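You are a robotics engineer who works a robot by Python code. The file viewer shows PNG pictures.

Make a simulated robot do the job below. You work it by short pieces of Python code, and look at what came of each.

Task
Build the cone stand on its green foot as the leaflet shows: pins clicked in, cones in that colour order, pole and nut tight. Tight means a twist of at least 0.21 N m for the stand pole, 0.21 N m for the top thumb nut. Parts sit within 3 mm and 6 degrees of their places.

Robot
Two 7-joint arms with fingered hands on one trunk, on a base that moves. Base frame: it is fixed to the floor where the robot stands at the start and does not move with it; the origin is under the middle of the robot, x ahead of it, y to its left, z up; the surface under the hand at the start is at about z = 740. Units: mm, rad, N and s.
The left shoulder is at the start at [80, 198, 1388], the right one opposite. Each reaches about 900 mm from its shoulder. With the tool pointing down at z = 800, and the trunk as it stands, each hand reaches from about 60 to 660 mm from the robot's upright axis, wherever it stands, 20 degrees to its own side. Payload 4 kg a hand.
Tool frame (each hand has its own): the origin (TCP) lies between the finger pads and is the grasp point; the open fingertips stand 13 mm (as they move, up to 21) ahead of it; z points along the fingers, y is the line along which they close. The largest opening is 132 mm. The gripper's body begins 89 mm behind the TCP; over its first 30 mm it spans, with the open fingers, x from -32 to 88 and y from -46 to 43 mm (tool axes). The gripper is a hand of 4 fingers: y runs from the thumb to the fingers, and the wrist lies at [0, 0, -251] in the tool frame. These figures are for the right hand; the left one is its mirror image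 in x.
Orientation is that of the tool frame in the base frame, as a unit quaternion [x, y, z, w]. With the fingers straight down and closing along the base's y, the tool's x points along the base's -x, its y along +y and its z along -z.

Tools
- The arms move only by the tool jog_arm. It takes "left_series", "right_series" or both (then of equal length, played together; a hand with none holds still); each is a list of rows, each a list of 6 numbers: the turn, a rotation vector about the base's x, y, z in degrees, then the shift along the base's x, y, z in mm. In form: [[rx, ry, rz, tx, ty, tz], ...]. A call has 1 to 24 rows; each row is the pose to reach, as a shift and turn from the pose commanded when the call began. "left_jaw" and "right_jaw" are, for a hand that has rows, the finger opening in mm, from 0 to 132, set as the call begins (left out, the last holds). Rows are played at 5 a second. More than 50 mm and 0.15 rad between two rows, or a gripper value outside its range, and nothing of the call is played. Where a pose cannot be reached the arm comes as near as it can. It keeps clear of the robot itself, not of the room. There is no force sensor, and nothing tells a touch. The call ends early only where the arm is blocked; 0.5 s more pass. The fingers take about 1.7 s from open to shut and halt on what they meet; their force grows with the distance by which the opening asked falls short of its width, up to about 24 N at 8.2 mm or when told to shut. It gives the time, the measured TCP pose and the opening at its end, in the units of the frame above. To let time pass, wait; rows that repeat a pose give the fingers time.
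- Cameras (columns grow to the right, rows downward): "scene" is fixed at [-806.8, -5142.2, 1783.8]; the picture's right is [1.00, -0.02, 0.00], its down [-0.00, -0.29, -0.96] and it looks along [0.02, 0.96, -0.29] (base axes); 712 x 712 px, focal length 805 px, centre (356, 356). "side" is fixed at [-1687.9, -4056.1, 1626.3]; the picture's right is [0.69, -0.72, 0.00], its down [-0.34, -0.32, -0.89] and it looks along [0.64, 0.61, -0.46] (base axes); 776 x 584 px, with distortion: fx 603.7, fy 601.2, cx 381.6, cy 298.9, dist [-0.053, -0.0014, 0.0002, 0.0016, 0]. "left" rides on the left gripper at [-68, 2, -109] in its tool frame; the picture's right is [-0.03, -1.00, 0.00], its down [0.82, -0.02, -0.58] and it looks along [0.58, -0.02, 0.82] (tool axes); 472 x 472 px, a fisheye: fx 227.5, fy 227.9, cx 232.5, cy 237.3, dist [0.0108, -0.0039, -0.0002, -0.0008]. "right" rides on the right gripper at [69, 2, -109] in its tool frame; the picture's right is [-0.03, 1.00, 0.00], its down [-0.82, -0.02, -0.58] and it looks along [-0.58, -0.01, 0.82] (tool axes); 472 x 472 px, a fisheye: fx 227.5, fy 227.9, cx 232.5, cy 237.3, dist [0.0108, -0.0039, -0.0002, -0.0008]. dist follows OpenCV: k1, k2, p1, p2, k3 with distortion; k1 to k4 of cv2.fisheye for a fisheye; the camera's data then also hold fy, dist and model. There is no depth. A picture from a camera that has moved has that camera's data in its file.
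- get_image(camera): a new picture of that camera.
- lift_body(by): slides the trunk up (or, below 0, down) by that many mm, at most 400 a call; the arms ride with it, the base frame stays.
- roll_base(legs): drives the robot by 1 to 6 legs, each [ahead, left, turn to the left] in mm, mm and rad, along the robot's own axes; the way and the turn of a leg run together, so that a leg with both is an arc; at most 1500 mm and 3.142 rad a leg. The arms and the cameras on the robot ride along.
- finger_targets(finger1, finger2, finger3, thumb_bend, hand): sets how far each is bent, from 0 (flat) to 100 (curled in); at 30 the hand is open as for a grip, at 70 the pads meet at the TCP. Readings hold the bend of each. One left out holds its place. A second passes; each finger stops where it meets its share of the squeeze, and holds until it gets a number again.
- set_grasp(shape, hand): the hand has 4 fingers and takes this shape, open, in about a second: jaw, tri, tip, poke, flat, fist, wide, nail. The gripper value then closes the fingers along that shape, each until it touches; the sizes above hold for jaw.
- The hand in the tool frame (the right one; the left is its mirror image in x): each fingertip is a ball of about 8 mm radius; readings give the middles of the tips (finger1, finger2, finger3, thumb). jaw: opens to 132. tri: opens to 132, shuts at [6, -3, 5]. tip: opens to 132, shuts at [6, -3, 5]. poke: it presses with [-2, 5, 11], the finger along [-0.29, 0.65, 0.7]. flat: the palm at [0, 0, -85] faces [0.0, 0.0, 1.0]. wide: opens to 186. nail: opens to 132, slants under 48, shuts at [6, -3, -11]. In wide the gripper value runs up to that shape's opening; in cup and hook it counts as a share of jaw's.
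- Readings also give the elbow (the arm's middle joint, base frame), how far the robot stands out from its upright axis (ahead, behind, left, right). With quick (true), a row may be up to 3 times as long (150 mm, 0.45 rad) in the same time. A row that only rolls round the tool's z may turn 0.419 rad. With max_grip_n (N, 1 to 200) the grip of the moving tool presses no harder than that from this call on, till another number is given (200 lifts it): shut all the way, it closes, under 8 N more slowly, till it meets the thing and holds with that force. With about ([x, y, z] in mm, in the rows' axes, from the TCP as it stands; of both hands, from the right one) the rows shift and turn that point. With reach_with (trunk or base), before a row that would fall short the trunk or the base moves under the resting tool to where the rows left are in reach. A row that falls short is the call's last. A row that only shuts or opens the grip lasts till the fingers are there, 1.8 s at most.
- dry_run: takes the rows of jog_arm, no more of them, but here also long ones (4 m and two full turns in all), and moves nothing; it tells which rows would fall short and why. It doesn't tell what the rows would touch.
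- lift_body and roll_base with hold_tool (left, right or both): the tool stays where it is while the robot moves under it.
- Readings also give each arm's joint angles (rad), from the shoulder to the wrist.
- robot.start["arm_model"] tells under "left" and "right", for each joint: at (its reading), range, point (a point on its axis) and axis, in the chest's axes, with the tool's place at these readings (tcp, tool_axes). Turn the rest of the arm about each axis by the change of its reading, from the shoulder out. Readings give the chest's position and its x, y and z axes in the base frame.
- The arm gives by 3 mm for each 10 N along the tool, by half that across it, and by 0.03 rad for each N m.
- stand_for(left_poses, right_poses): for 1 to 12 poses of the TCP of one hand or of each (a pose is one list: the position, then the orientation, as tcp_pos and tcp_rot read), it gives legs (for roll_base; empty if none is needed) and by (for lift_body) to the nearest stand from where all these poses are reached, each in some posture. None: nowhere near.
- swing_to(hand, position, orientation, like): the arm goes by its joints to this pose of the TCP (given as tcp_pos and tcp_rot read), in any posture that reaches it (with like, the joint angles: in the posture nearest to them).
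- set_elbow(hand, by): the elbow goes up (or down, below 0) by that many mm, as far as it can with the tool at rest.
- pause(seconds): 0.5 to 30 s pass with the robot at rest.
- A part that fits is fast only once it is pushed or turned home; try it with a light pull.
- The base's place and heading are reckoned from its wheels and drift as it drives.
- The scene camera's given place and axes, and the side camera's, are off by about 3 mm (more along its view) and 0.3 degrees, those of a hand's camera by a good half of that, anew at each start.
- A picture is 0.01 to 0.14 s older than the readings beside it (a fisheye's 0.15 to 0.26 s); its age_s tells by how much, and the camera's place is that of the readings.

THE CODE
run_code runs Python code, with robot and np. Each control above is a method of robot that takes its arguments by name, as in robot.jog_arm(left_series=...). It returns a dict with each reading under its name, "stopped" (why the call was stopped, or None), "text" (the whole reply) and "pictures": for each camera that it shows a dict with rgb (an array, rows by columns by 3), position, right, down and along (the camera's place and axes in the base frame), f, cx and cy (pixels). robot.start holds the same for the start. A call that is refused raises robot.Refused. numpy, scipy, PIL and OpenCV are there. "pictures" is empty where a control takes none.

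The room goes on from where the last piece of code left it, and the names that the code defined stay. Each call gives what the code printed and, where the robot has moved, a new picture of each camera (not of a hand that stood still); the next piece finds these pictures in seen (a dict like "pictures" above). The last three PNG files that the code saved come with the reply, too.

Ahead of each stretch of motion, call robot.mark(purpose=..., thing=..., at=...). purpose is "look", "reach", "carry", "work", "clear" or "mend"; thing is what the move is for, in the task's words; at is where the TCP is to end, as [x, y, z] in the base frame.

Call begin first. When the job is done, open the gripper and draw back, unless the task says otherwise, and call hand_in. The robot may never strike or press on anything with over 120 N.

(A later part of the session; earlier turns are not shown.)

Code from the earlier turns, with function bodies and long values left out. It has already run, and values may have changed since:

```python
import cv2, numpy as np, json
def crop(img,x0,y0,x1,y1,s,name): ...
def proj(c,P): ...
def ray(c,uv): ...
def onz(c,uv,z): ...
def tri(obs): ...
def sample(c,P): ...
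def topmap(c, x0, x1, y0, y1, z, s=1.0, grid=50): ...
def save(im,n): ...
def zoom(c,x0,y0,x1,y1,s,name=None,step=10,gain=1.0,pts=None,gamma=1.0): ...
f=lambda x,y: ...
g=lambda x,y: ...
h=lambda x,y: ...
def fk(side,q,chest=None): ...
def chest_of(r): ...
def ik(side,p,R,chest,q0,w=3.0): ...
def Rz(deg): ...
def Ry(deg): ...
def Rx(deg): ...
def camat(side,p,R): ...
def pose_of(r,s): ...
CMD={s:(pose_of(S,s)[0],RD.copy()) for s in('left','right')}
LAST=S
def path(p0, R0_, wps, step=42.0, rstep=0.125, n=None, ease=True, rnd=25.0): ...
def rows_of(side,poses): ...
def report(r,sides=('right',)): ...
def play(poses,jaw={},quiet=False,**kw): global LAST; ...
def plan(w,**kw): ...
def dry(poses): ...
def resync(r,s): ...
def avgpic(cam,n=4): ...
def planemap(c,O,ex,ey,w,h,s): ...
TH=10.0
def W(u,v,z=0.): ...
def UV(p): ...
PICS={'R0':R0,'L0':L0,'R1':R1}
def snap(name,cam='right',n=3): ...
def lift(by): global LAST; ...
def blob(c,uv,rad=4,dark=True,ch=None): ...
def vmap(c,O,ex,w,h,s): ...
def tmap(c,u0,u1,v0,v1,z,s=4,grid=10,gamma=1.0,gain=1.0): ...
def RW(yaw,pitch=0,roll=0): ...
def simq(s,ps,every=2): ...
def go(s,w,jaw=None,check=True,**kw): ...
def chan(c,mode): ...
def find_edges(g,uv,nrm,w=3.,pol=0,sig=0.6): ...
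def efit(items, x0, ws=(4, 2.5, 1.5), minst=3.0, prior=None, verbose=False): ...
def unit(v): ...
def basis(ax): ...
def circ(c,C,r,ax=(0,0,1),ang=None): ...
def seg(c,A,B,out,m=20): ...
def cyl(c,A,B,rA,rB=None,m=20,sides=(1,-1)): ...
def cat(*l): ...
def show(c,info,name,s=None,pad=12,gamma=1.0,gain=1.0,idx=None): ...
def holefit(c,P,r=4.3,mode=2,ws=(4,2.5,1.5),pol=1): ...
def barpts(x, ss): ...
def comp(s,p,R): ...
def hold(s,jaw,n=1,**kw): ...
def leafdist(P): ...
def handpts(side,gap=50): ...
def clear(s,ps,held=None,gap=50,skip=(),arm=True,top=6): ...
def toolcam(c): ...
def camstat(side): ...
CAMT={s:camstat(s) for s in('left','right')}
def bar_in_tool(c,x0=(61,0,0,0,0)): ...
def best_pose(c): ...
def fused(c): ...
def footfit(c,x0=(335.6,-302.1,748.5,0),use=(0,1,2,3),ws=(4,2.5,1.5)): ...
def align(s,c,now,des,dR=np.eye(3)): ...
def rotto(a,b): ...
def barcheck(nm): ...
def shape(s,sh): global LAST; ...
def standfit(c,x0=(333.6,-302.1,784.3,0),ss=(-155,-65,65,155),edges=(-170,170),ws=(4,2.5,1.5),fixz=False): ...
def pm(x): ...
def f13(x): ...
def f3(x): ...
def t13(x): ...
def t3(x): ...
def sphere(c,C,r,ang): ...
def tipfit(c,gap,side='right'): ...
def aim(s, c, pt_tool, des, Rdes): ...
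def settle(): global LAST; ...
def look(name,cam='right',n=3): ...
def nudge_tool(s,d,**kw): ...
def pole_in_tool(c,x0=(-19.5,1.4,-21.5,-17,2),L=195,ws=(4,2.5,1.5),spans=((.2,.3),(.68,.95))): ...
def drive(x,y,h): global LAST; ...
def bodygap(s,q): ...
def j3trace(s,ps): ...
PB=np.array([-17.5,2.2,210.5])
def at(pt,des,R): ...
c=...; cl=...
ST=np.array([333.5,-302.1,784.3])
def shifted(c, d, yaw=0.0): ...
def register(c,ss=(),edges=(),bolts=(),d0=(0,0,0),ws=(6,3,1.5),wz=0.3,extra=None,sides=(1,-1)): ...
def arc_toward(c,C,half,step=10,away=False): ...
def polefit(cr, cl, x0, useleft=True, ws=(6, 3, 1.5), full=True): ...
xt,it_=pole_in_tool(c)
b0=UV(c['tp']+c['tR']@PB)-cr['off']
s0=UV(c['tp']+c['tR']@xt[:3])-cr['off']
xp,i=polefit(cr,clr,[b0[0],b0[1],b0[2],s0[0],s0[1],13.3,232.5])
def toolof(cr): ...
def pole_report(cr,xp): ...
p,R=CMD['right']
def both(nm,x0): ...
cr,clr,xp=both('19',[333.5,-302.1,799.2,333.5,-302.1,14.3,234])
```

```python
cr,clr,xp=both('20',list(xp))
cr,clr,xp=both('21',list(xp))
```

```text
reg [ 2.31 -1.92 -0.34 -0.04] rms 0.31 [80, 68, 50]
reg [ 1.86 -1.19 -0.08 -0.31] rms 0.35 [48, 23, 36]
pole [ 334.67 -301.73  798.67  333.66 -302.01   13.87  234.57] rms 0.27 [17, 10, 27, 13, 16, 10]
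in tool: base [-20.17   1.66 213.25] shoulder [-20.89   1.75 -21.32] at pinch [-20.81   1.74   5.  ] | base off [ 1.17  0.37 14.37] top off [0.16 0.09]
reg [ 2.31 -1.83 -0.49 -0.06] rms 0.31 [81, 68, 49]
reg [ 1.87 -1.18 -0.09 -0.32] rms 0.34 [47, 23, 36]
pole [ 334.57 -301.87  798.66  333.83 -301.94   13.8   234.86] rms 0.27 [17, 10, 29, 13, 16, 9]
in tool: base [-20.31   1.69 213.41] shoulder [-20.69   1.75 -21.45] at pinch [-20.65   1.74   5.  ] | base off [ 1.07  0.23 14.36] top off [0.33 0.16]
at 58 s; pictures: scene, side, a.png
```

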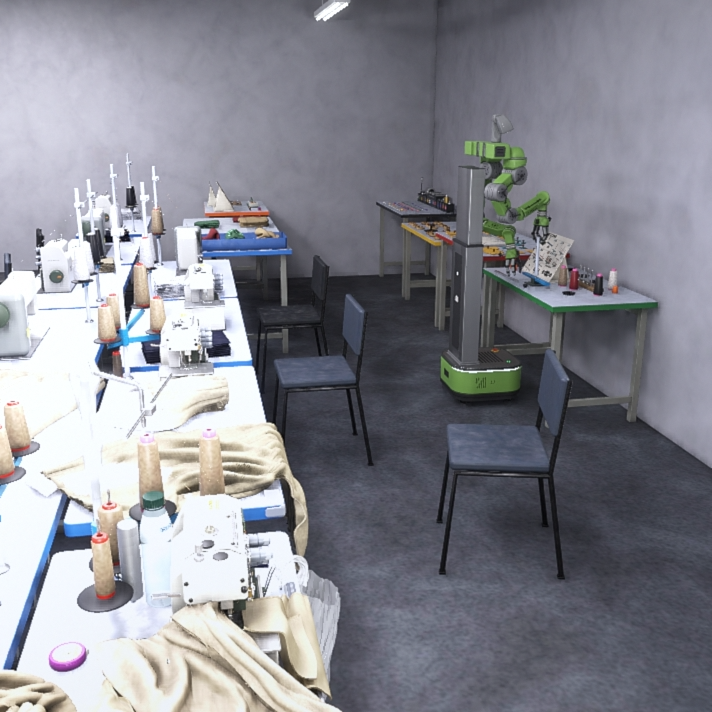

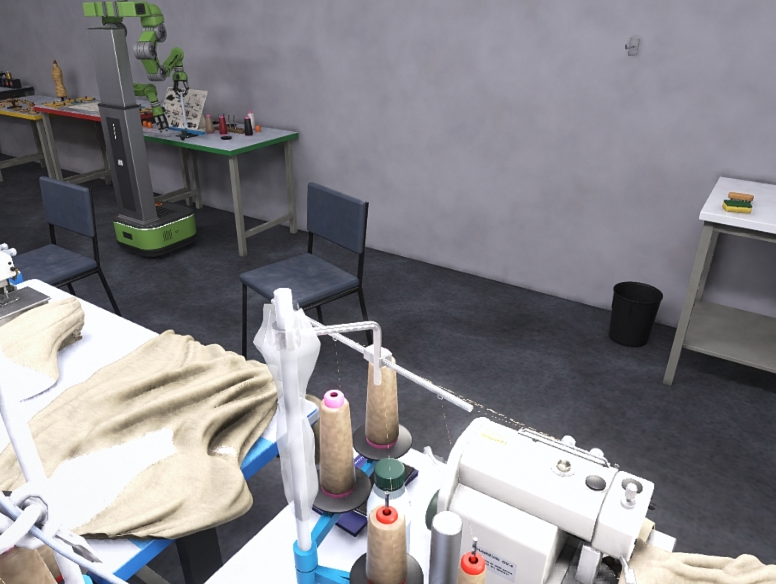

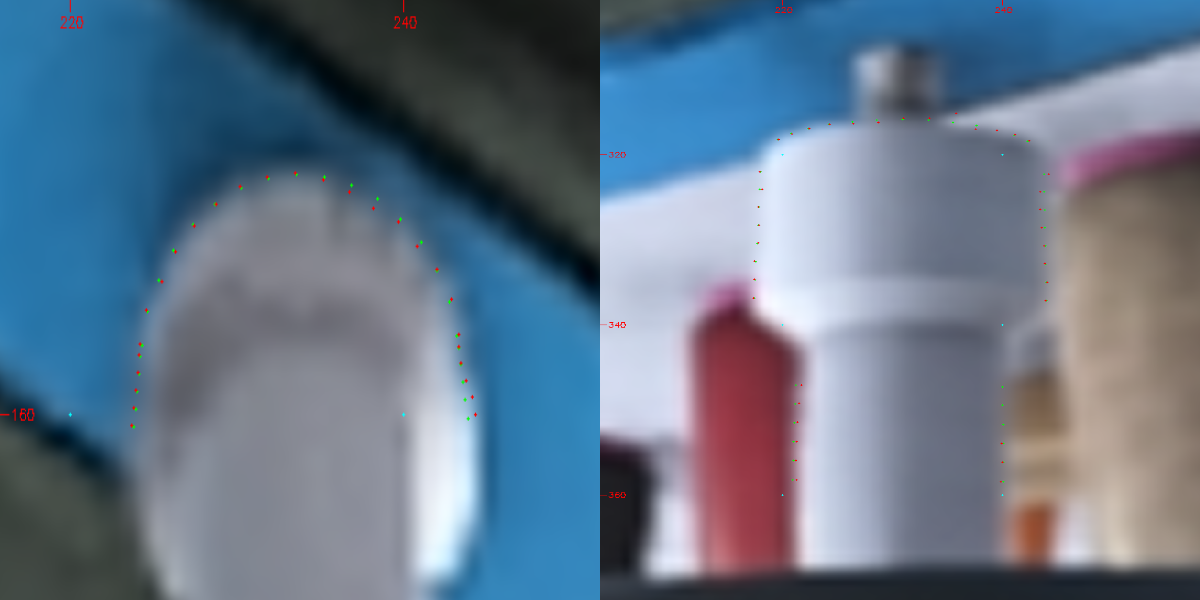

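```python
p,R=CMD['right']; r=play({'right':[(p+W(-0.5,-0.1,-0.8),R),(p+W(-0.8,-0.2,-2),R),(p+W(-0.8,-0.2,-3.5),R),(p+W(-0.8,-0.2,-5),R),(p+W(-0.8,-0.2,-6.3),R)]})
cr,clr,xp=both('22',[333.6,-302.1,794,333.2,-302.1,13.9,234.6]); print(LAST['right_fingertips'])
```

```text
t 59.6 stopped None {}
right p [ 398.3 -226.2 1004.7] err [ 2.9 -2.9  0. ] rot err deg [-0.07 -0.15 -0.16] gap 5.5 q [-0.431, -0.986, 1.386, 1.531, 2.159, 2.498, -2.679] elbow [151.0, -399.0, 1181.6]
chest [74.1, -191.8, 1415.6] base [75.2, -193.0, 0.173]
reg [ 3.2  -2.01 -0.36 -0.  ] rms 0.3 [81, 67, 51]
reg [ 1.83 -1.11 -0.06 -0.29] rms 0.33 [47, 23, 36]
pole [ 334.06 -302.    791.98  332.87 -302.22   13.86  234.45] rms 0.34 [17, 10, 28, 12, 16, 12]
in tool: base [-20.06   1.79 213.17] shoulder [-20.9    1.74 -21.28] at pinch [-20.81   1.75   5.  ] | base off [0.56 0.1  7.68] top off [-0.63 -0.12]
[[18.2, 3.4, 4.1], [-17.9, 15.0, 3.9], [-18.4, -14.1, 4.0], [19.0, -4.8, 4.1]]
at 60 s; pictures: scene, right, side, a.png
```

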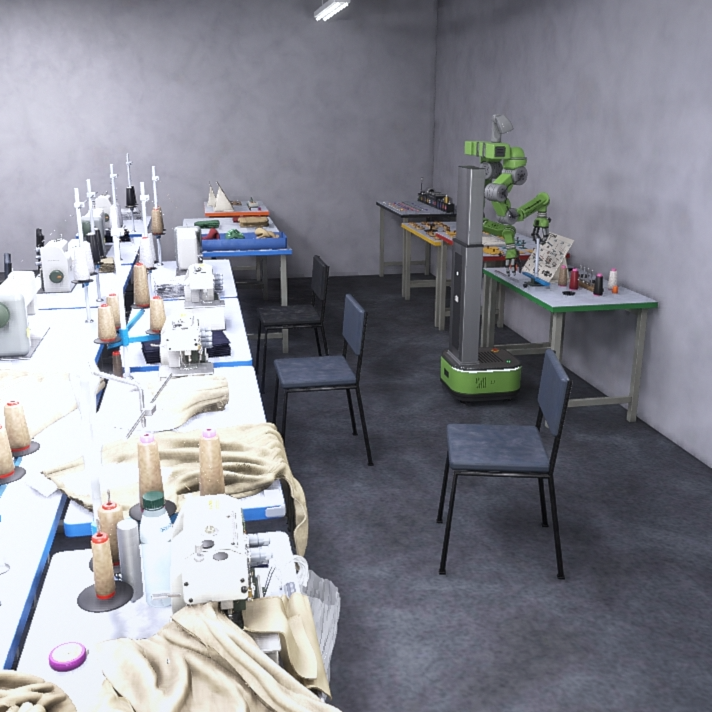

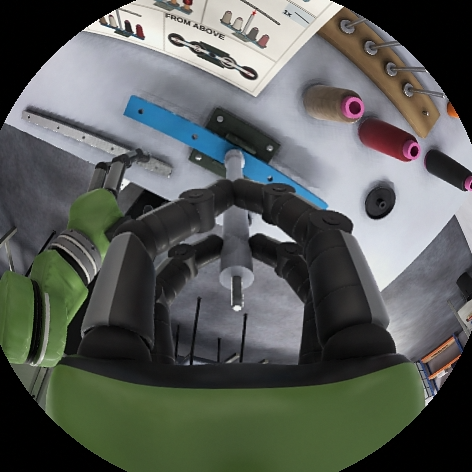

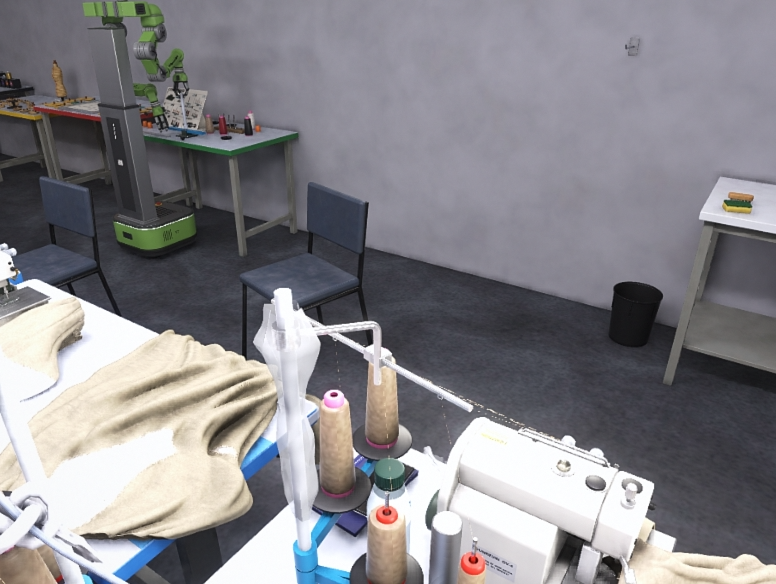

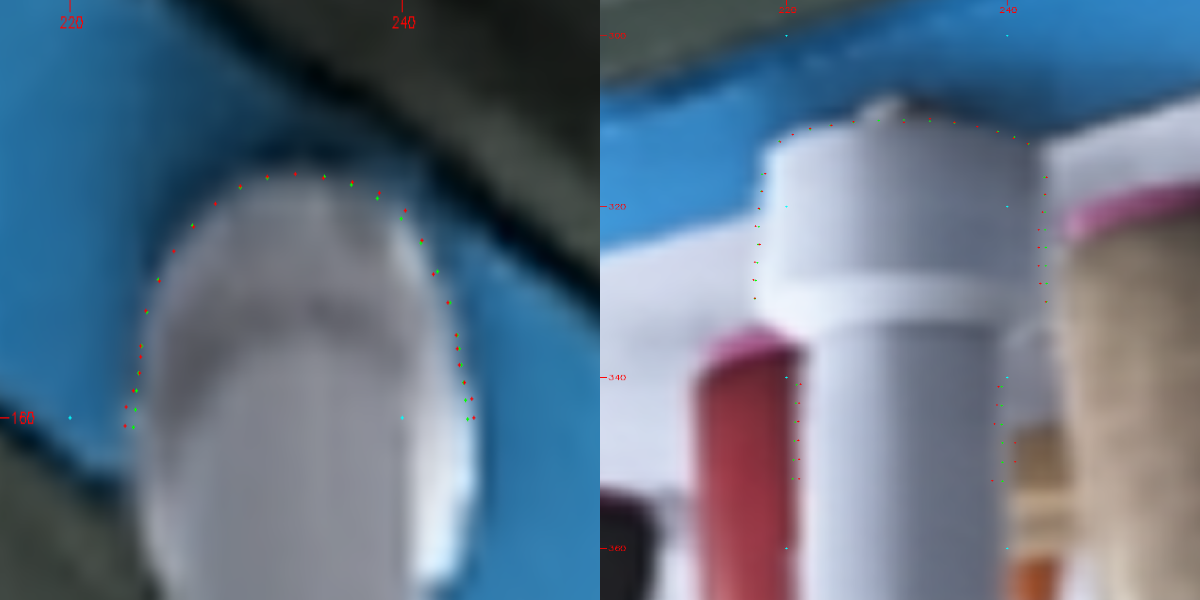

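```python
p,R=CMD['right']; r=play({'right':[(p+W(0.1,0,-1.3),R),(p+W(0.2,0,-2.6),R),(p+W(0.3,0,-3.8),R)]})
cr,clr,xp=both('23',[333.8,-302.1,790,333.2,-302.1,13.9,234.5]); print(LAST['right_fingertips'])
```

```text
t 61.0 stopped None {}
right p [ 399.2 -226.9 1000.8] err [ 3.5 -3.6 -0.1] rot err deg [-0.07 -0.15 -0.16] gap 5.5 q [-0.431, -0.979, 1.372, 1.531, 2.166, 2.485, -2.672] elbow [151.4, -395.0, 1180.6]
chest [73.2, -191.9, 1416.1] base [75.2, -193.0, 0.173]
reg [ 3.19 -2.34 -1.75  0.02] rms 0.33 [80, 67, 51]
reg [ 2.51 -2.22  0.36 -0.4 ] rms 0.33 [47, 23, 36]
pole [ 333.54 -302.23  789.28  333.1  -302.42   13.76  235.31] rms 0.25 [17, 10, 28, 13, 16, 10]
in tool: base [-20.33   1.47 213.39] shoulder [-20.87   1.89 -21.92] at pinch [-20.81   1.84   5.  ] | base off [ 0.04 -0.13  4.98] top off [-0.4  -0.32]
[[18.2, 3.4, 4.1], [-17.9, 15.0, 3.9], [-18.2, -12.7, 4.4], [19.0, -4.8, 4.1]]
at 61 s; pictures: scene, right, side, a.png
```

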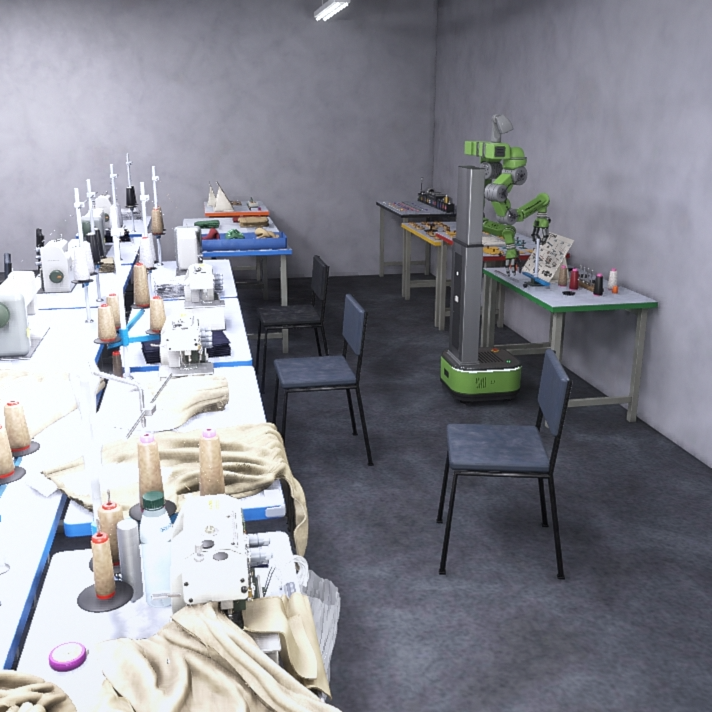

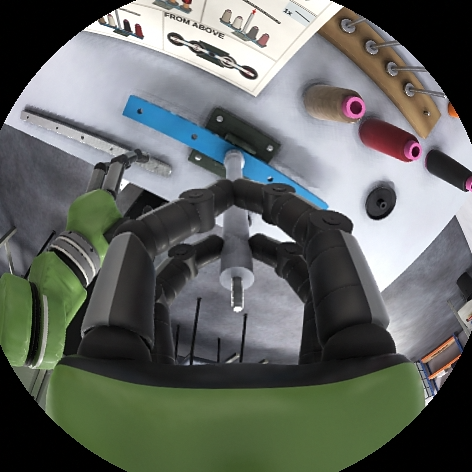

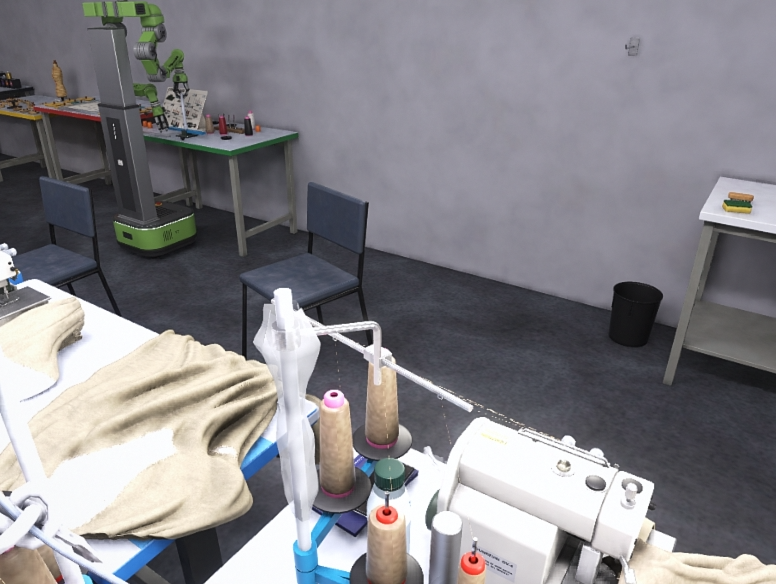

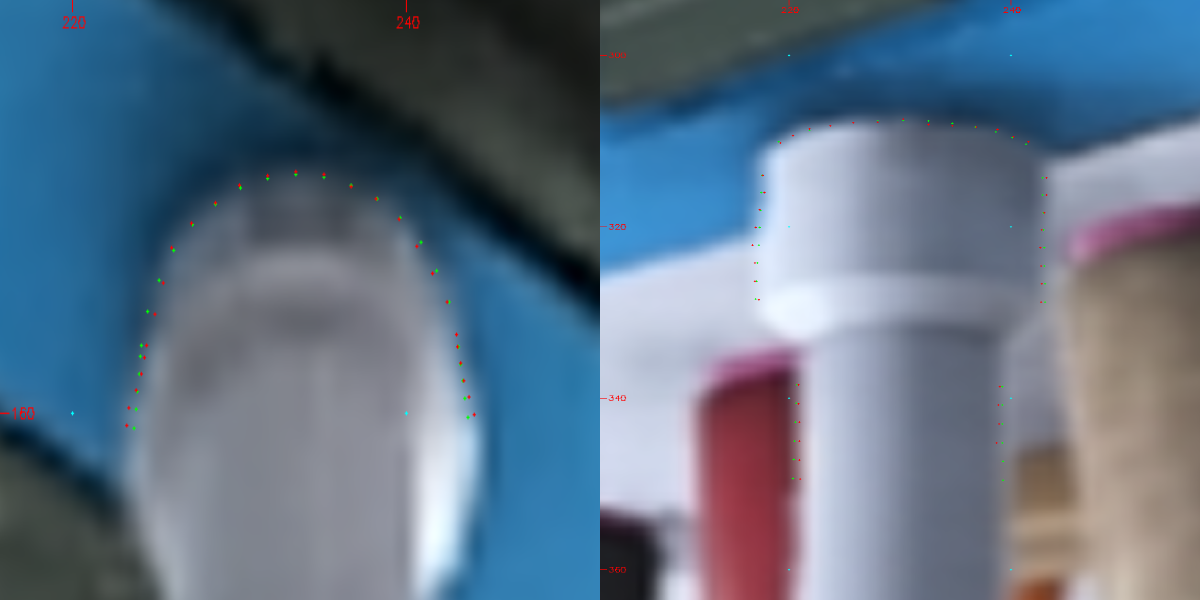

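```python
def turn_poses(s,pt_tool,deg,dz=0.,rstep=0.14,shift=(0,0,0),start=None):
    p,R=start or CMD[s]; C=p+R@np.asarray(pt_tool,float); n=int(np.ceil(abs(np.radians(deg))/rstep+1.0)); w=np.ones(n)
    if n>=3: w[0]=.5; w[-1]=.5
    out=[]
    for t in np.cumsum(w)/w.sum():
        Q=Rz(deg*t); out.append((C+Q@(p-C)+[0,0,dz*t]+np.asarray(shift)*t,Q@R))
    return out
robot.mark(purpose='work',thing='stand pole',at=CMD['right'][0].tolist())
PAX=np.array([-20.4,0.5,5])
ps={'right':turn_poses('right',PAX,-160,dz=-1.2)}; t=dry(ps); print(len(ps['right']),t)
if t.startswith('every'):
    r=play(ps)
    c=look('R24'); cl=fused(snap('L24','left')); print(LAST['right_fingertips'])
def leftgap(cl,name=None,z0=3.):
    clr,i=register(cl,ss=(-65,65),edges=((-150,-45,1),(30,70,1)),bolts=((-1,1),(-1,-1)),d0=(2,-1.5,0),ws=(4,2.5,1.5))
    A=W(*ST); aL=arc_toward(clr,A,60); lat=unit(np.cross([0,0,1],A-clr['position']))
    it=[(clr,lambda x:circ(clr,A+[0,0,x[0]]+x[1]*lat,13.8,ang=aL),(1,0,-.3),-1),
        (clr,lambda x:cyl(clr,A+[0,0,x[0]+2]+x[1]*lat,A+[0,0,x[0]+8]+x[1]*lat,13.8,m=6),None,0),
        (clr,lambda x:circ(clr,A+[0,0,x[2]]+x[1]*lat,13.8,ang=np.arange(-10,41,5)+aL[6]),None,0)]
    x,i=efit(it,[z0,0,z0+22],ws=(3,2,1.5),minst=1.5); print('gap, lateral, top of base',np.round(x,2),round(i['rms'],2),i['n'])
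    if name: show(clr,i,name,s=14,pad=20)
    return x
leftgap(fused(PICS['L23']),z0=5); leftgap(cl,'a.png',z0=4)
```

```text
21 every row is in reach
right fingertips at the last pose, as now bent (base frame): [[362.0, -272.0, 996.0], [370.0, -235.0, 996.0], [394.0, -248.0, 996.0], [370.0, -277.0, 996.0]]
t 66.0 stopped None {}
right p [ 374.2 -257.  1001.2] err [ 2.5 -1.4  1.5] rot err deg [ 0.02 -0.26  0.01] gap 5.4 q [-0.372, -0.853, 0.97, 1.916, 1.951, 2.745, -0.155] elbow [124.7, -411.0, 1148.7]
chest [73.8, -191.5, 1421.4] base [75.2, -193.0, 0.173]
[[18.2, 3.4, 4.1], [-17.8, 14.0, 4.8], [-18.2, -12.7, 4.4], [19.0, -4.8, 4.1]]
reg [ 2.51 -2.22  0.36 -0.4 ] rms 0.33 [47, 23, 36]
gap, lateral, top of base [ 4.88  0.15 25.27] 0.13 [13, 12, 11]
reg [ 2.24 -1.79  0.52 -0.36] rms 0.35 [48, 23, 36]
gap, lateral, top of base [ 4.34 -0.05 24.69] 0.22 [13, 12, 11]
at 66 s; pictures: scene, right, side, a.png
```

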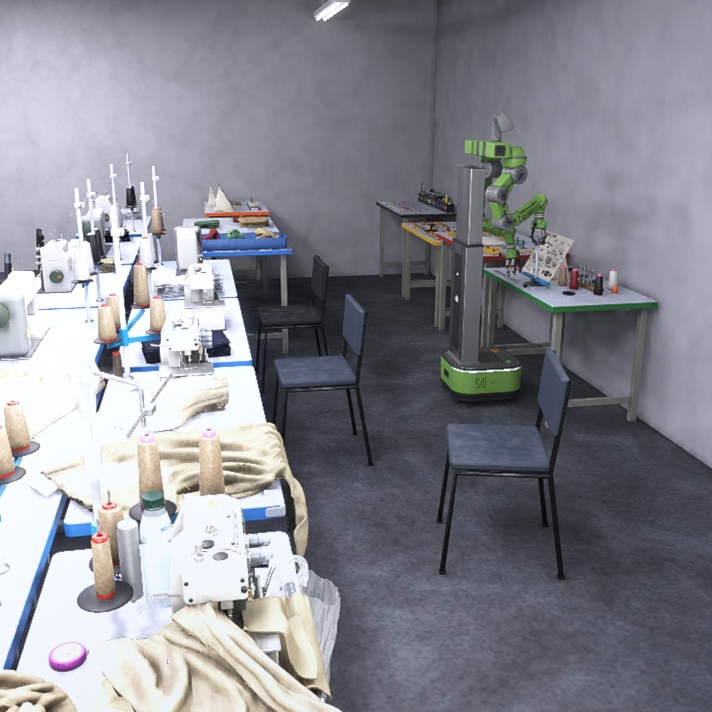

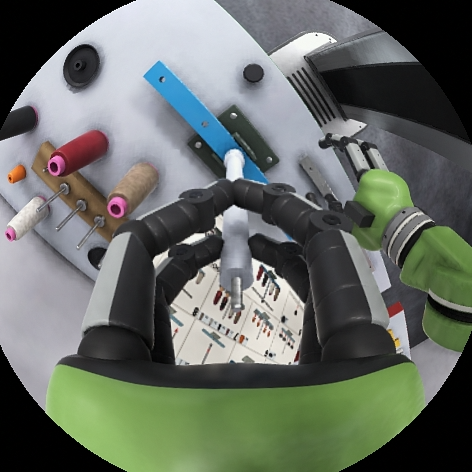

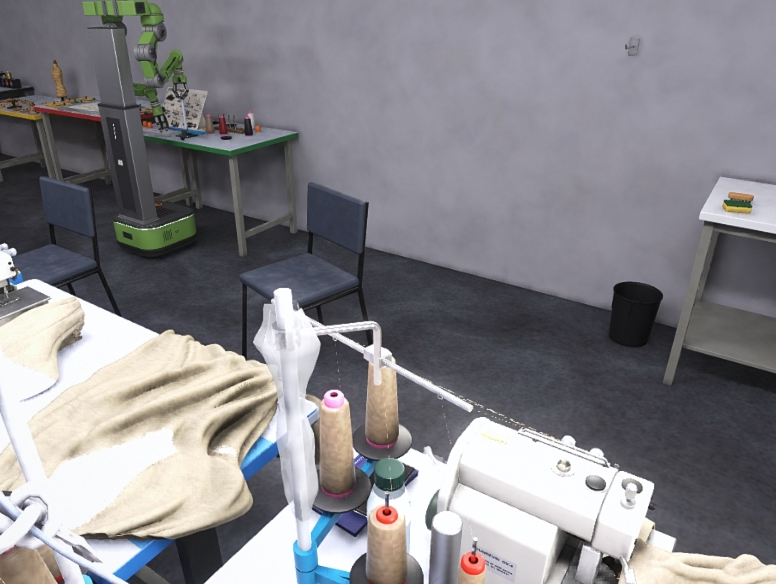

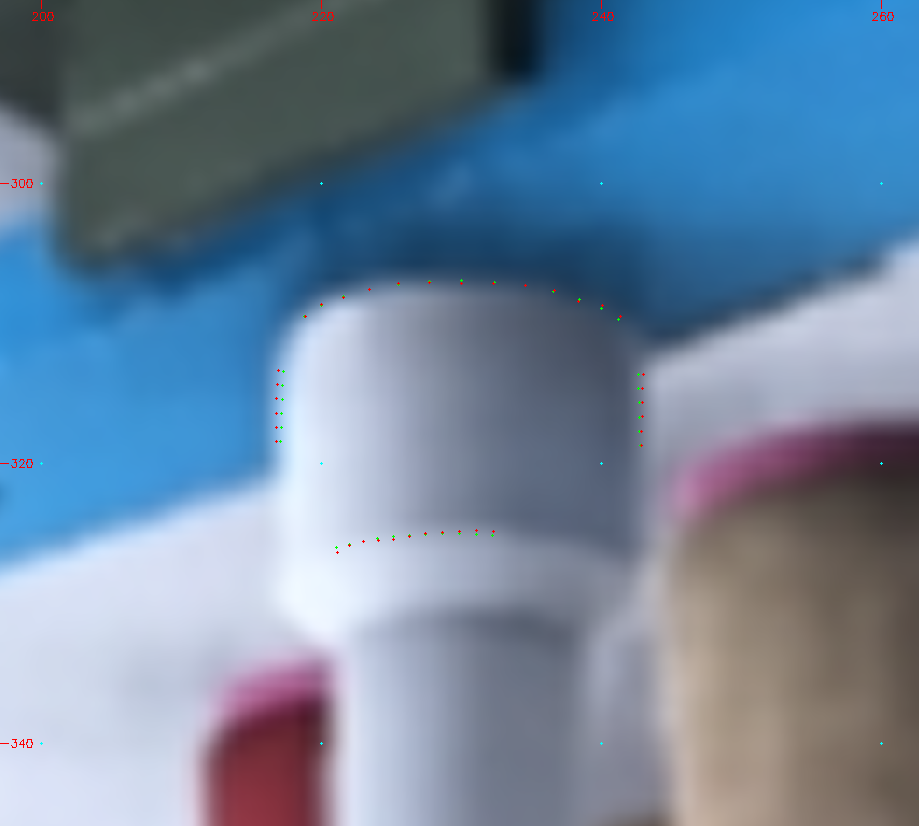

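```python
ps={'right':turn_poses('right',PAX,-165,dz=-0.5)}; t=dry(ps); print(len(ps['right']),t[:200])
if t.startswith('every'):
    r=play(ps)
    c=look('R25'); cl=fused(snap('L25','left')); print(LAST['right_fingertips'])
    leftgap(cl,None,z0=3.8)
def poletop(c,name=None,x0=(-20.8,1.8,-22)):
    ct=toolcam(c); x,i=efit([(ct,lambda x:circ(ct,x[:3],9.55,ang=np.arange(0,360,10)),None,0)],x0,ws=(4,2.5,1.5),minst=2); print('shoulder in tool',np.round(x,2),round(i['rms'],2),i['n'],'px',np.round(proj(ct,x),2))
    if name: show(c,i,name,pad=50,s=8,gamma=.8)
    return x
for nm in('R22','R23','R24'): poletop(PICS[nm])
poletop(c,'a.png')
```

```text
22 every row is in reach
right fingertips at the last pose, as now bent (base frame): [[396.0, -203.0, 995.0], [397.0, -240.0, 995.0], [371.0, -234.0, 995.0], [387.0, -200.0, 995.0]]
t 71.2 stopped None {}
right p [ 386.7 -220.2 1000.6] err [ 1.7 -2.9  1.4] rot err deg [-0.14  0.18 -0.24] gap 5.4 q [-0.471, -0.744, 1.0, 1.785, 1.909, 2.796, 2.78] elbow [157.8, -392.7, 1144.2]
chest [73.0, -189.8, 1422.8] base [75.2, -193.0, 0.173]
[[18.2, 3.4, 4.1], [-17.8, 14.0, 4.8], [-18.2, -12.7, 4.4], [19.0, -4.8, 4.1]]
reg [ 2.87 -2.01 -0.01 -0.33] rms 0.35 [48, 23, 36]
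gap, lateral, top of base [ 3.84  0.08 24.22] 0.2 [13, 12, 11]
shoulder in tool [-21.02   1.76 -21.2 ] 0.22 [34] px [236.16 278.22]
shoulder in tool [-21.07   1.89 -21.77] 0.21 [34] px [236.43 279.01]
shoulder in tool [-22.18   1.59 -21.32] 0.38 [28] px [235.9  279.83]
shoulder in tool [-21.91   1.81 -21.85] 0.3 [30] px [236.29 280.18]
at 72 s; pictures: scene, right, side, a.png
```

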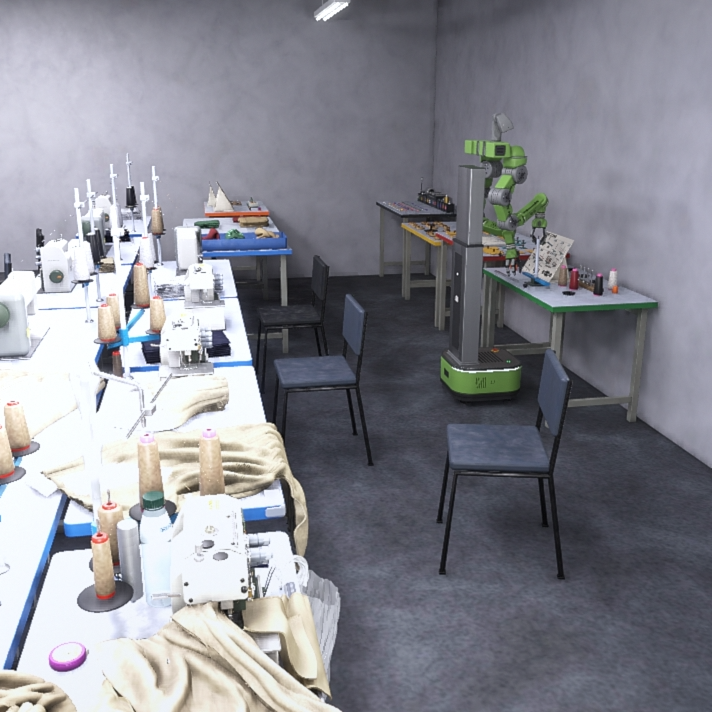

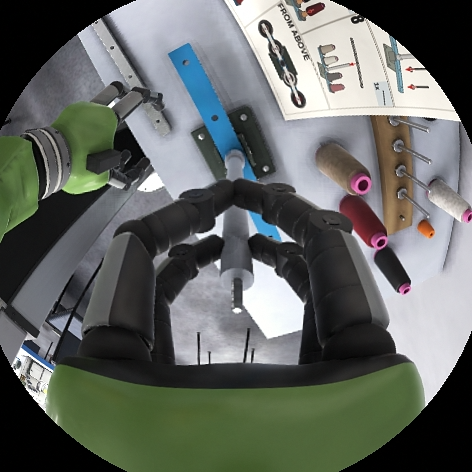

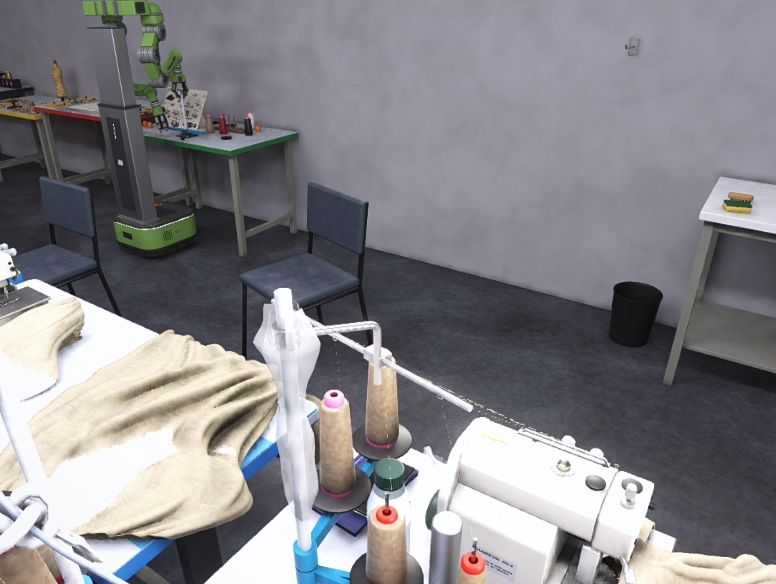

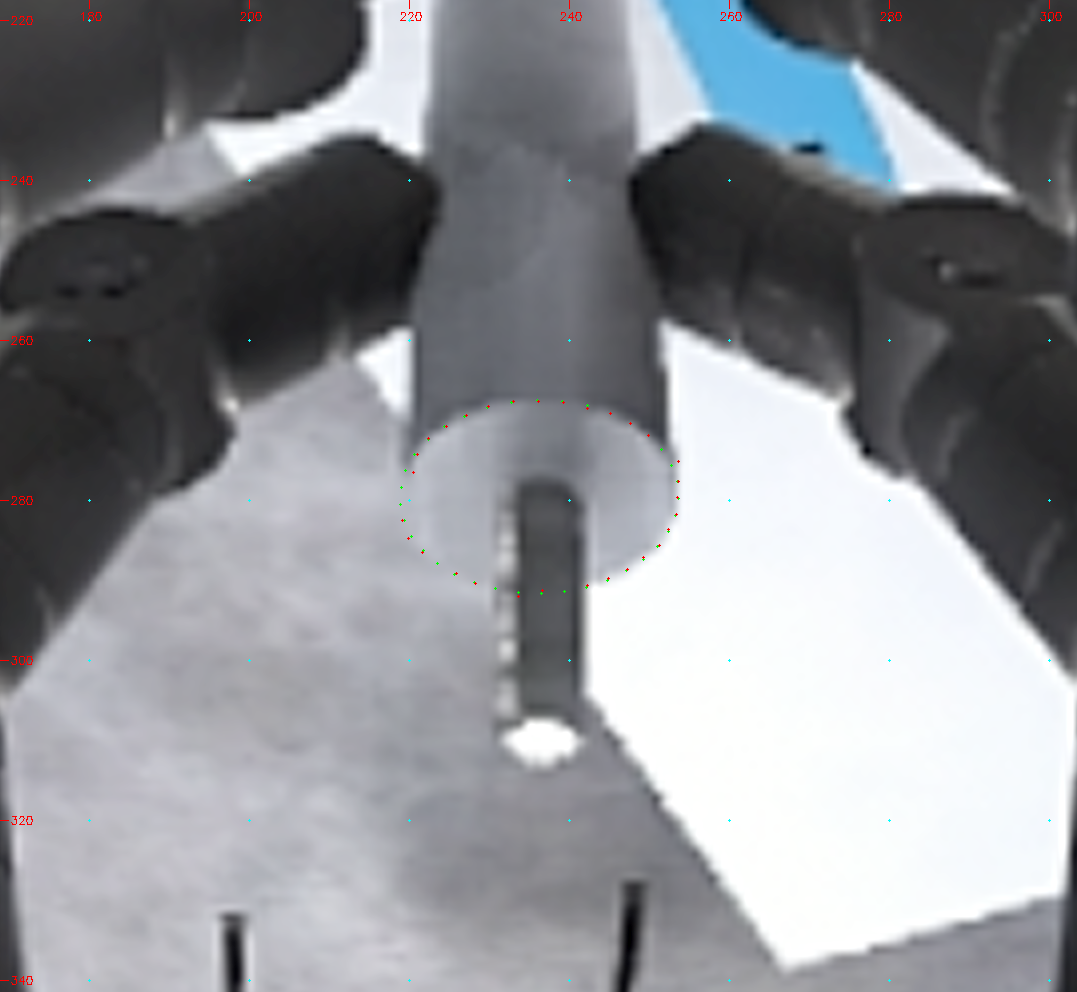

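```python
r=hold('right',36)
p,R=CMD['right']; R212=Rz(325)@R
ps={'right':turn_poses('right',PAX,325,dz=0.3,rstep=0.26,shift=R212@np.array([-2.4,0,0]))}; print(len(ps['right']))
r=play(ps,quick=True)
c=look('R26'); cl=fused(snap('L26','left')); leftgap(cl,None,z0=3.8); x=poletop(c,'a.png',(-18.5,1.8,-22))
```

```text
t 72.8 stopped None {}
right p [ 386.9 -219.6 1001.3] err [ 1.9 -2.3  2.1] rot err deg [-0.05  0.25 -0.16] gap 36.6 q [-0.471, -0.744, 0.998, 1.787, 1.909, 2.794, 2.782] elbow [156.2, -395.9, 1144.9]
chest [72.6, -190.3, 1422.8] base [75.2, -193.0, 0.173]
tips [[17.6, 25.0, 6.1], [-17.8, 26.8, 4.7], [-19.1, -25.8, 5.6], [18.9, -26.0, 5.1]] bend [60.0, 59.0, 59.0, 59.0]
23
t 77.8 stopped None {}
right p [ 396.2 -228.8 1000.4] err [ 2.3 -3.9  0.9] rot err deg [-0.11 -0.04  0.31] gap 36.4 q [-0.431, -1.035, 1.426, 1.494, 2.222, 2.41, -2.623] elbow [147.1, -400.6, 1189.9]
chest [74.2, -190.9, 1418.1] base [75.2, -193.0, 0.173]
reg [ 2.36 -1.56  0.41 -0.33] rms 0.32 [48, 23, 36]
gap, lateral, top of base [3.82e+00 2.00e-02 2.42e+01] 0.21 [13, 12, 11]
shoulder in tool [-18.19   2.4  -22.5 ] 0.17 [33] px [237.32 276.23]
at 78 s; pictures: scene, right, side, a.png
```

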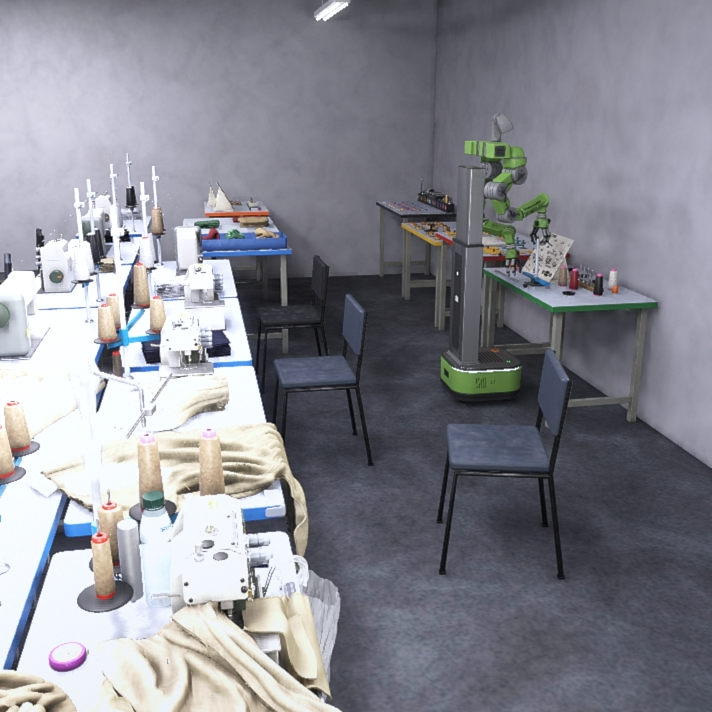

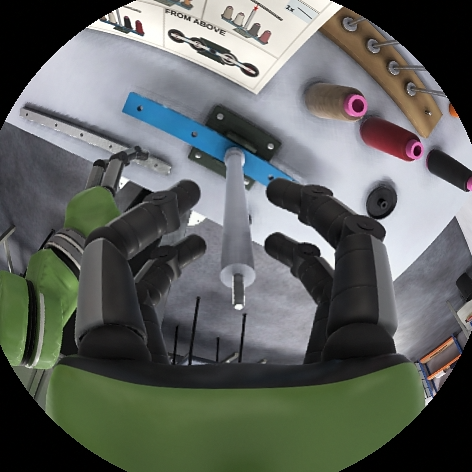

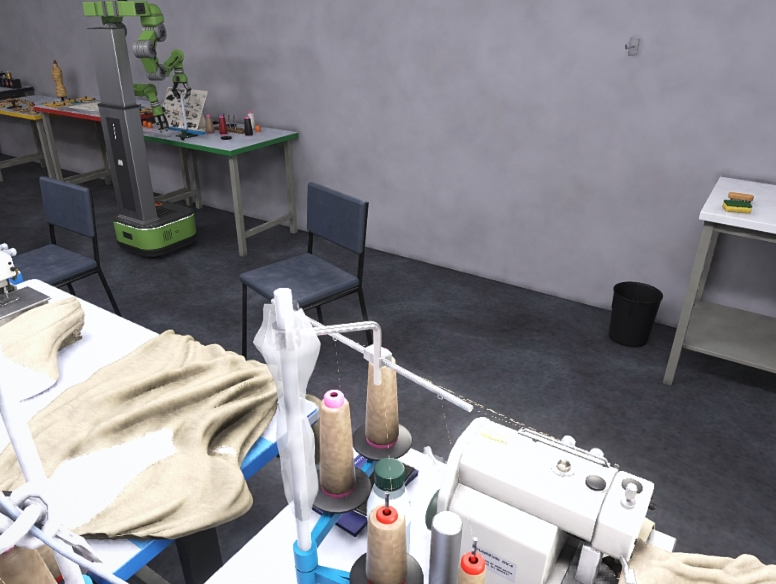

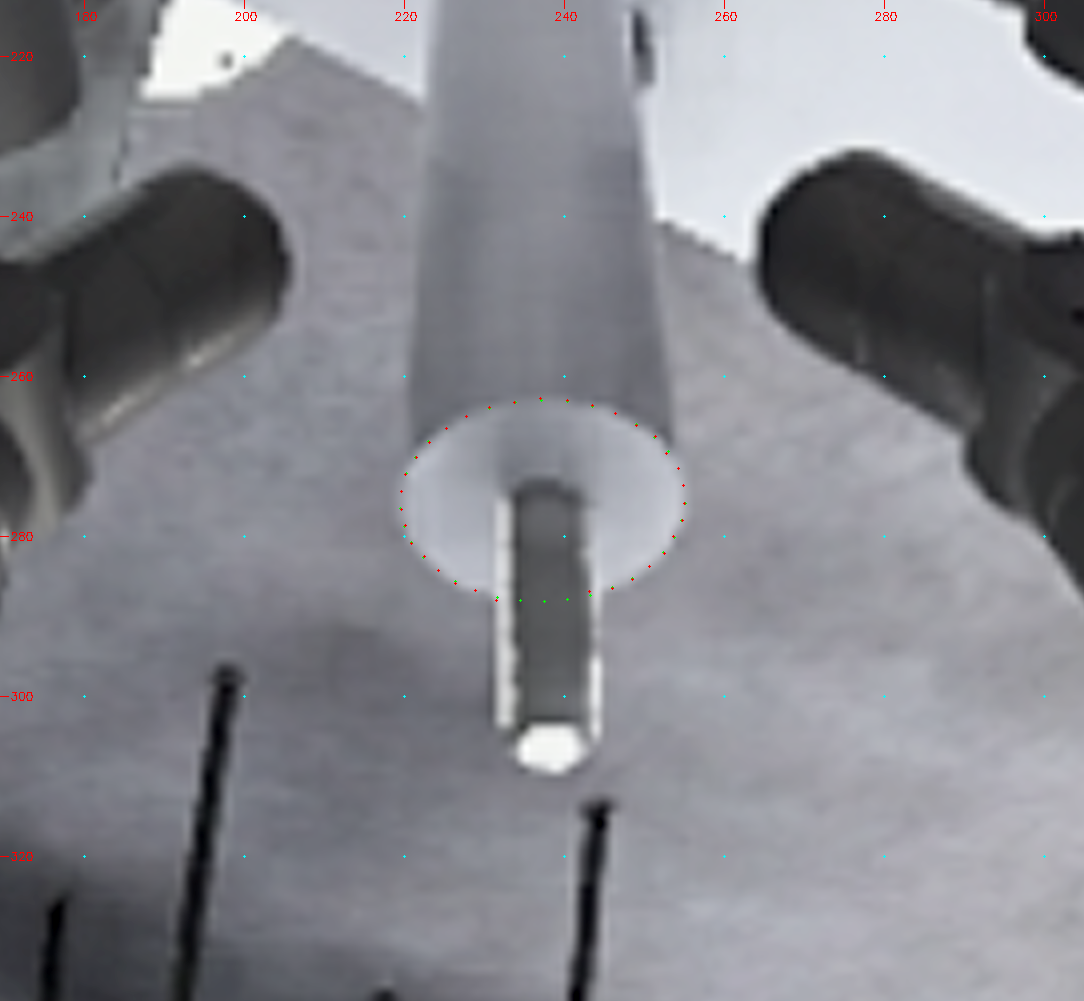

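```python
PAX=np.array([-17.8,0.9,5])
r=hold('right',0,quiet=True)
r=play({'right':turn_poses('right',PAX,-328,dz=-1.3,rstep=0.25)},quick=True)
c=look('R27'); cl=fused(snap('L27','left')); leftgap(cl,None,z0=2.7); x=poletop(c,'a.png',(-19,1.8,-22)); print(LAST['right_fingertips'])
```

```text
tips [[17.9, 4.9, 3.4], [-18.4, 14.8, 3.7], [-17.8, -12.6, 3.5], [19.7, -4.0, 4.0]] bend [72.0, 66.0, 68.0, 72.0]
t 85.6 stopped None {}
right p [ 388.2 -222.6  998.8] err [ 2.9 -2.5  0.6] rot err deg [ 0.14 -0.18 -0.26] gap 5.5 q [-0.463, -0.719, 0.949, 1.826, 1.883, 2.824, 2.801] elbow [156.4, -396.0, 1140.7]
chest [73.5, -191.8, 1420.3] base [75.2, -193.0, 0.173]
reg [ 2.24 -1.72 -0.19 -0.36] rms 0.33 [47, 23, 36]
gap, lateral, top of base [ 2.76  0.17 23.08] 0.27 [13, 12, 10]
shoulder in tool [-18.58   2.48 -22.74] 0.45 [31] px [237.48 277.06]
[[17.9, 4.9, 3.4], [-18.4, 14.8, 3.7], [-17.8, -12.6, 3.5], [19.7, -4.0, 4.0]]
at 86 s; pictures: scene, right, side, a.png
```

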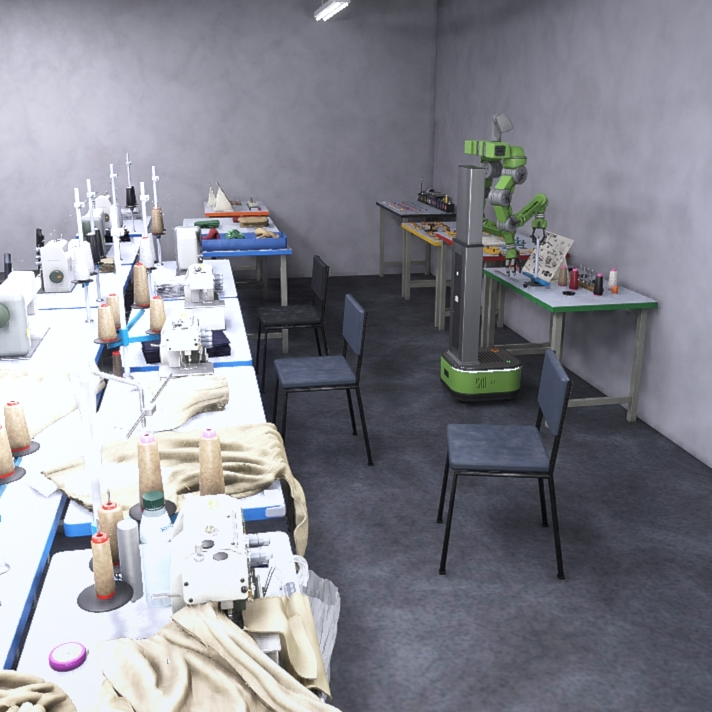

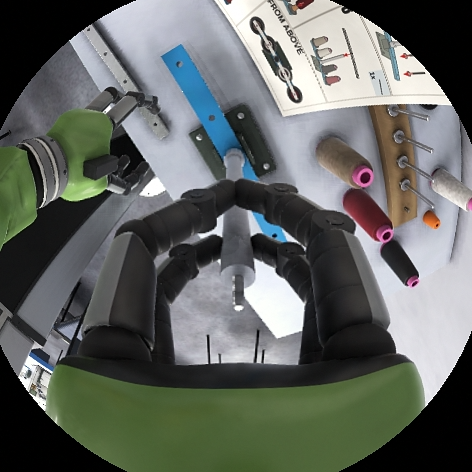

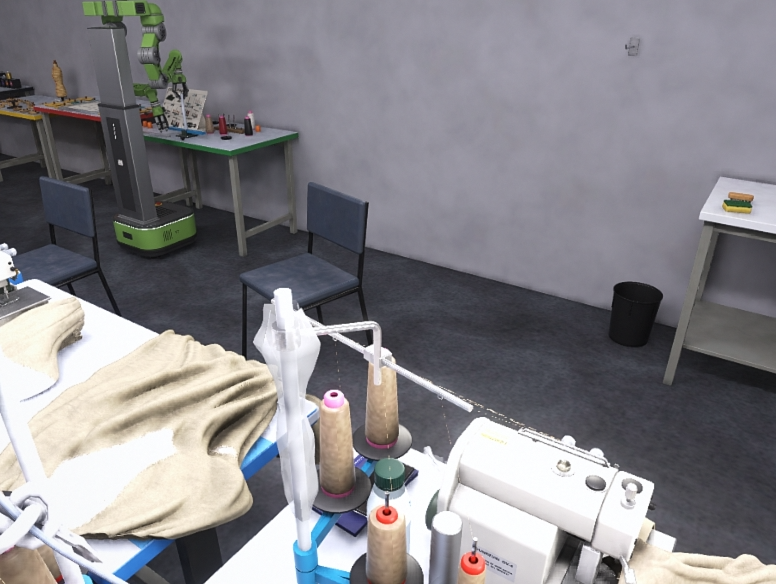

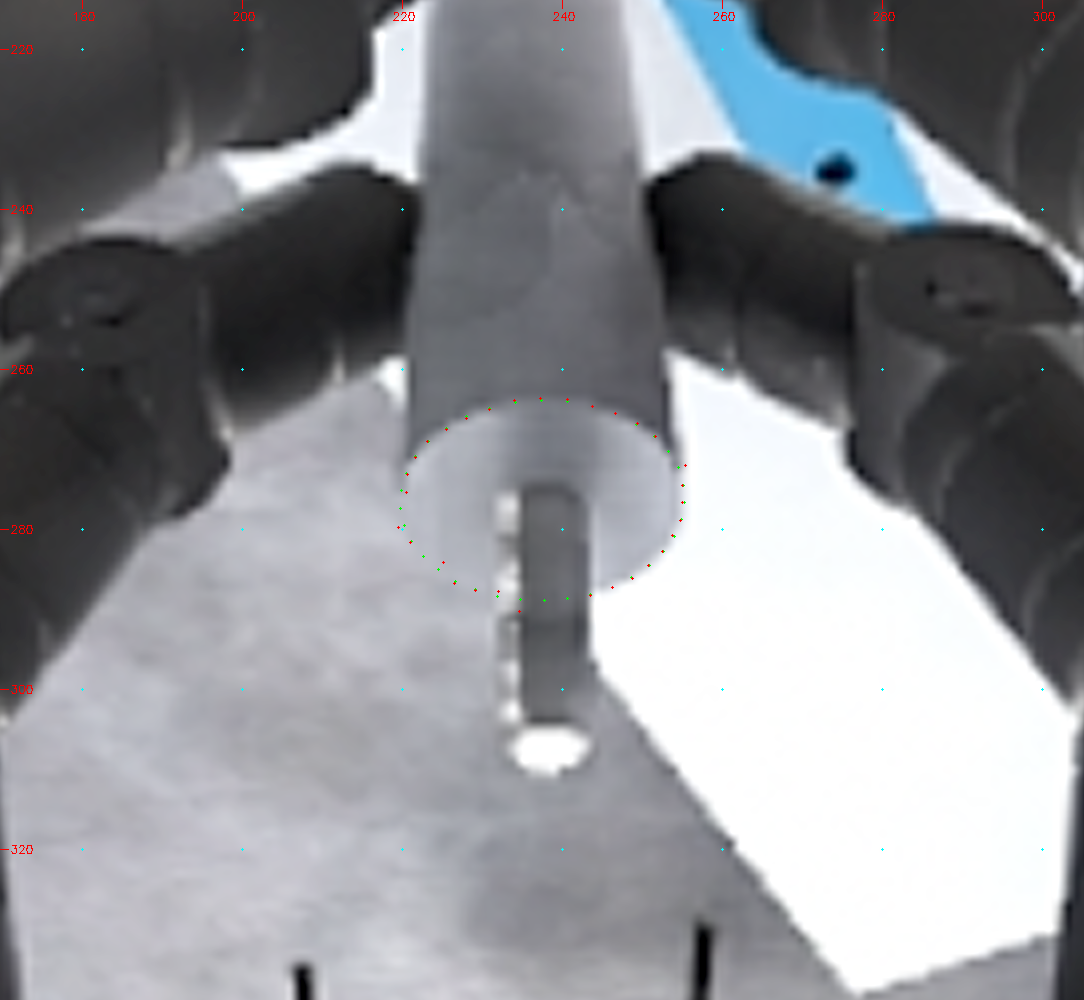

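```python
def regrip(s,pax,deg,dz=0.,gap=36,shift=(0,0,0)):
    hold(s,gap,quiet=True); r=play({s:turn_poses(s,pax,deg,dz=dz,rstep=0.27,shift=shift)},quick=True,quiet=True); return r
regrip('right',PAX,328); hold('right',0,quiet=True)
r=play({'right':turn_poses('right',PAX,-328,dz=-1.2,rstep=0.25)},quick=True)
c=look('R28'); cl=fused(snap('L28','left')); leftgap(cl,None,z0=1.6); x=poletop(c,None,(-19,1.8,-22)); print(LAST['right_fingertips'])
```

```text
tips [[18.0, 26.0, 4.4], [-17.8, 26.1, 4.7], [-18.3, -25.2, 5.3], [18.5, -25.8, 5.2]] bend [59.0, 59.0, 59.0, 59.0]
tips [[18.2, 6.9, 4.3], [-18.2, 16.2, 4.5], [-16.5, -13.4, 3.8], [18.7, -4.4, 4.5]] bend [70.0, 65.0, 67.0, 70.0]
t 99.5 stopped None {}
right p [ 387.8 -222.5  997.9] err [ 2.5 -2.4  0.9] rot err deg [ 0.09  0.07 -0.1 ] gap 2.0 q [-0.463, -0.733, 0.969, 1.808, 1.916, 2.787, 2.833] elbow [153.4, -393.3, 1144.3]
chest [73.6, -191.2, 1420.9] base [75.2, -193.0, 0.173]
reg [ 2.2  -1.62 -0.1  -0.34] rms 0.34 [48, 23, 36]
gap, lateral, top of base [ 1.64  0.18 21.73] 0.07 [13, 11, 9]
shoulder in tool [-18.77   2.1  -23.47] 0.31 [31] px [236.79 278.28]
[[18.4, 6.5, 4.3], [-18.5, 14.6, 5.1], [-18.1, -13.0, 4.4], [19.0, -2.9, 5.1]]
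at 100 s; pictures: scene, right, side
```

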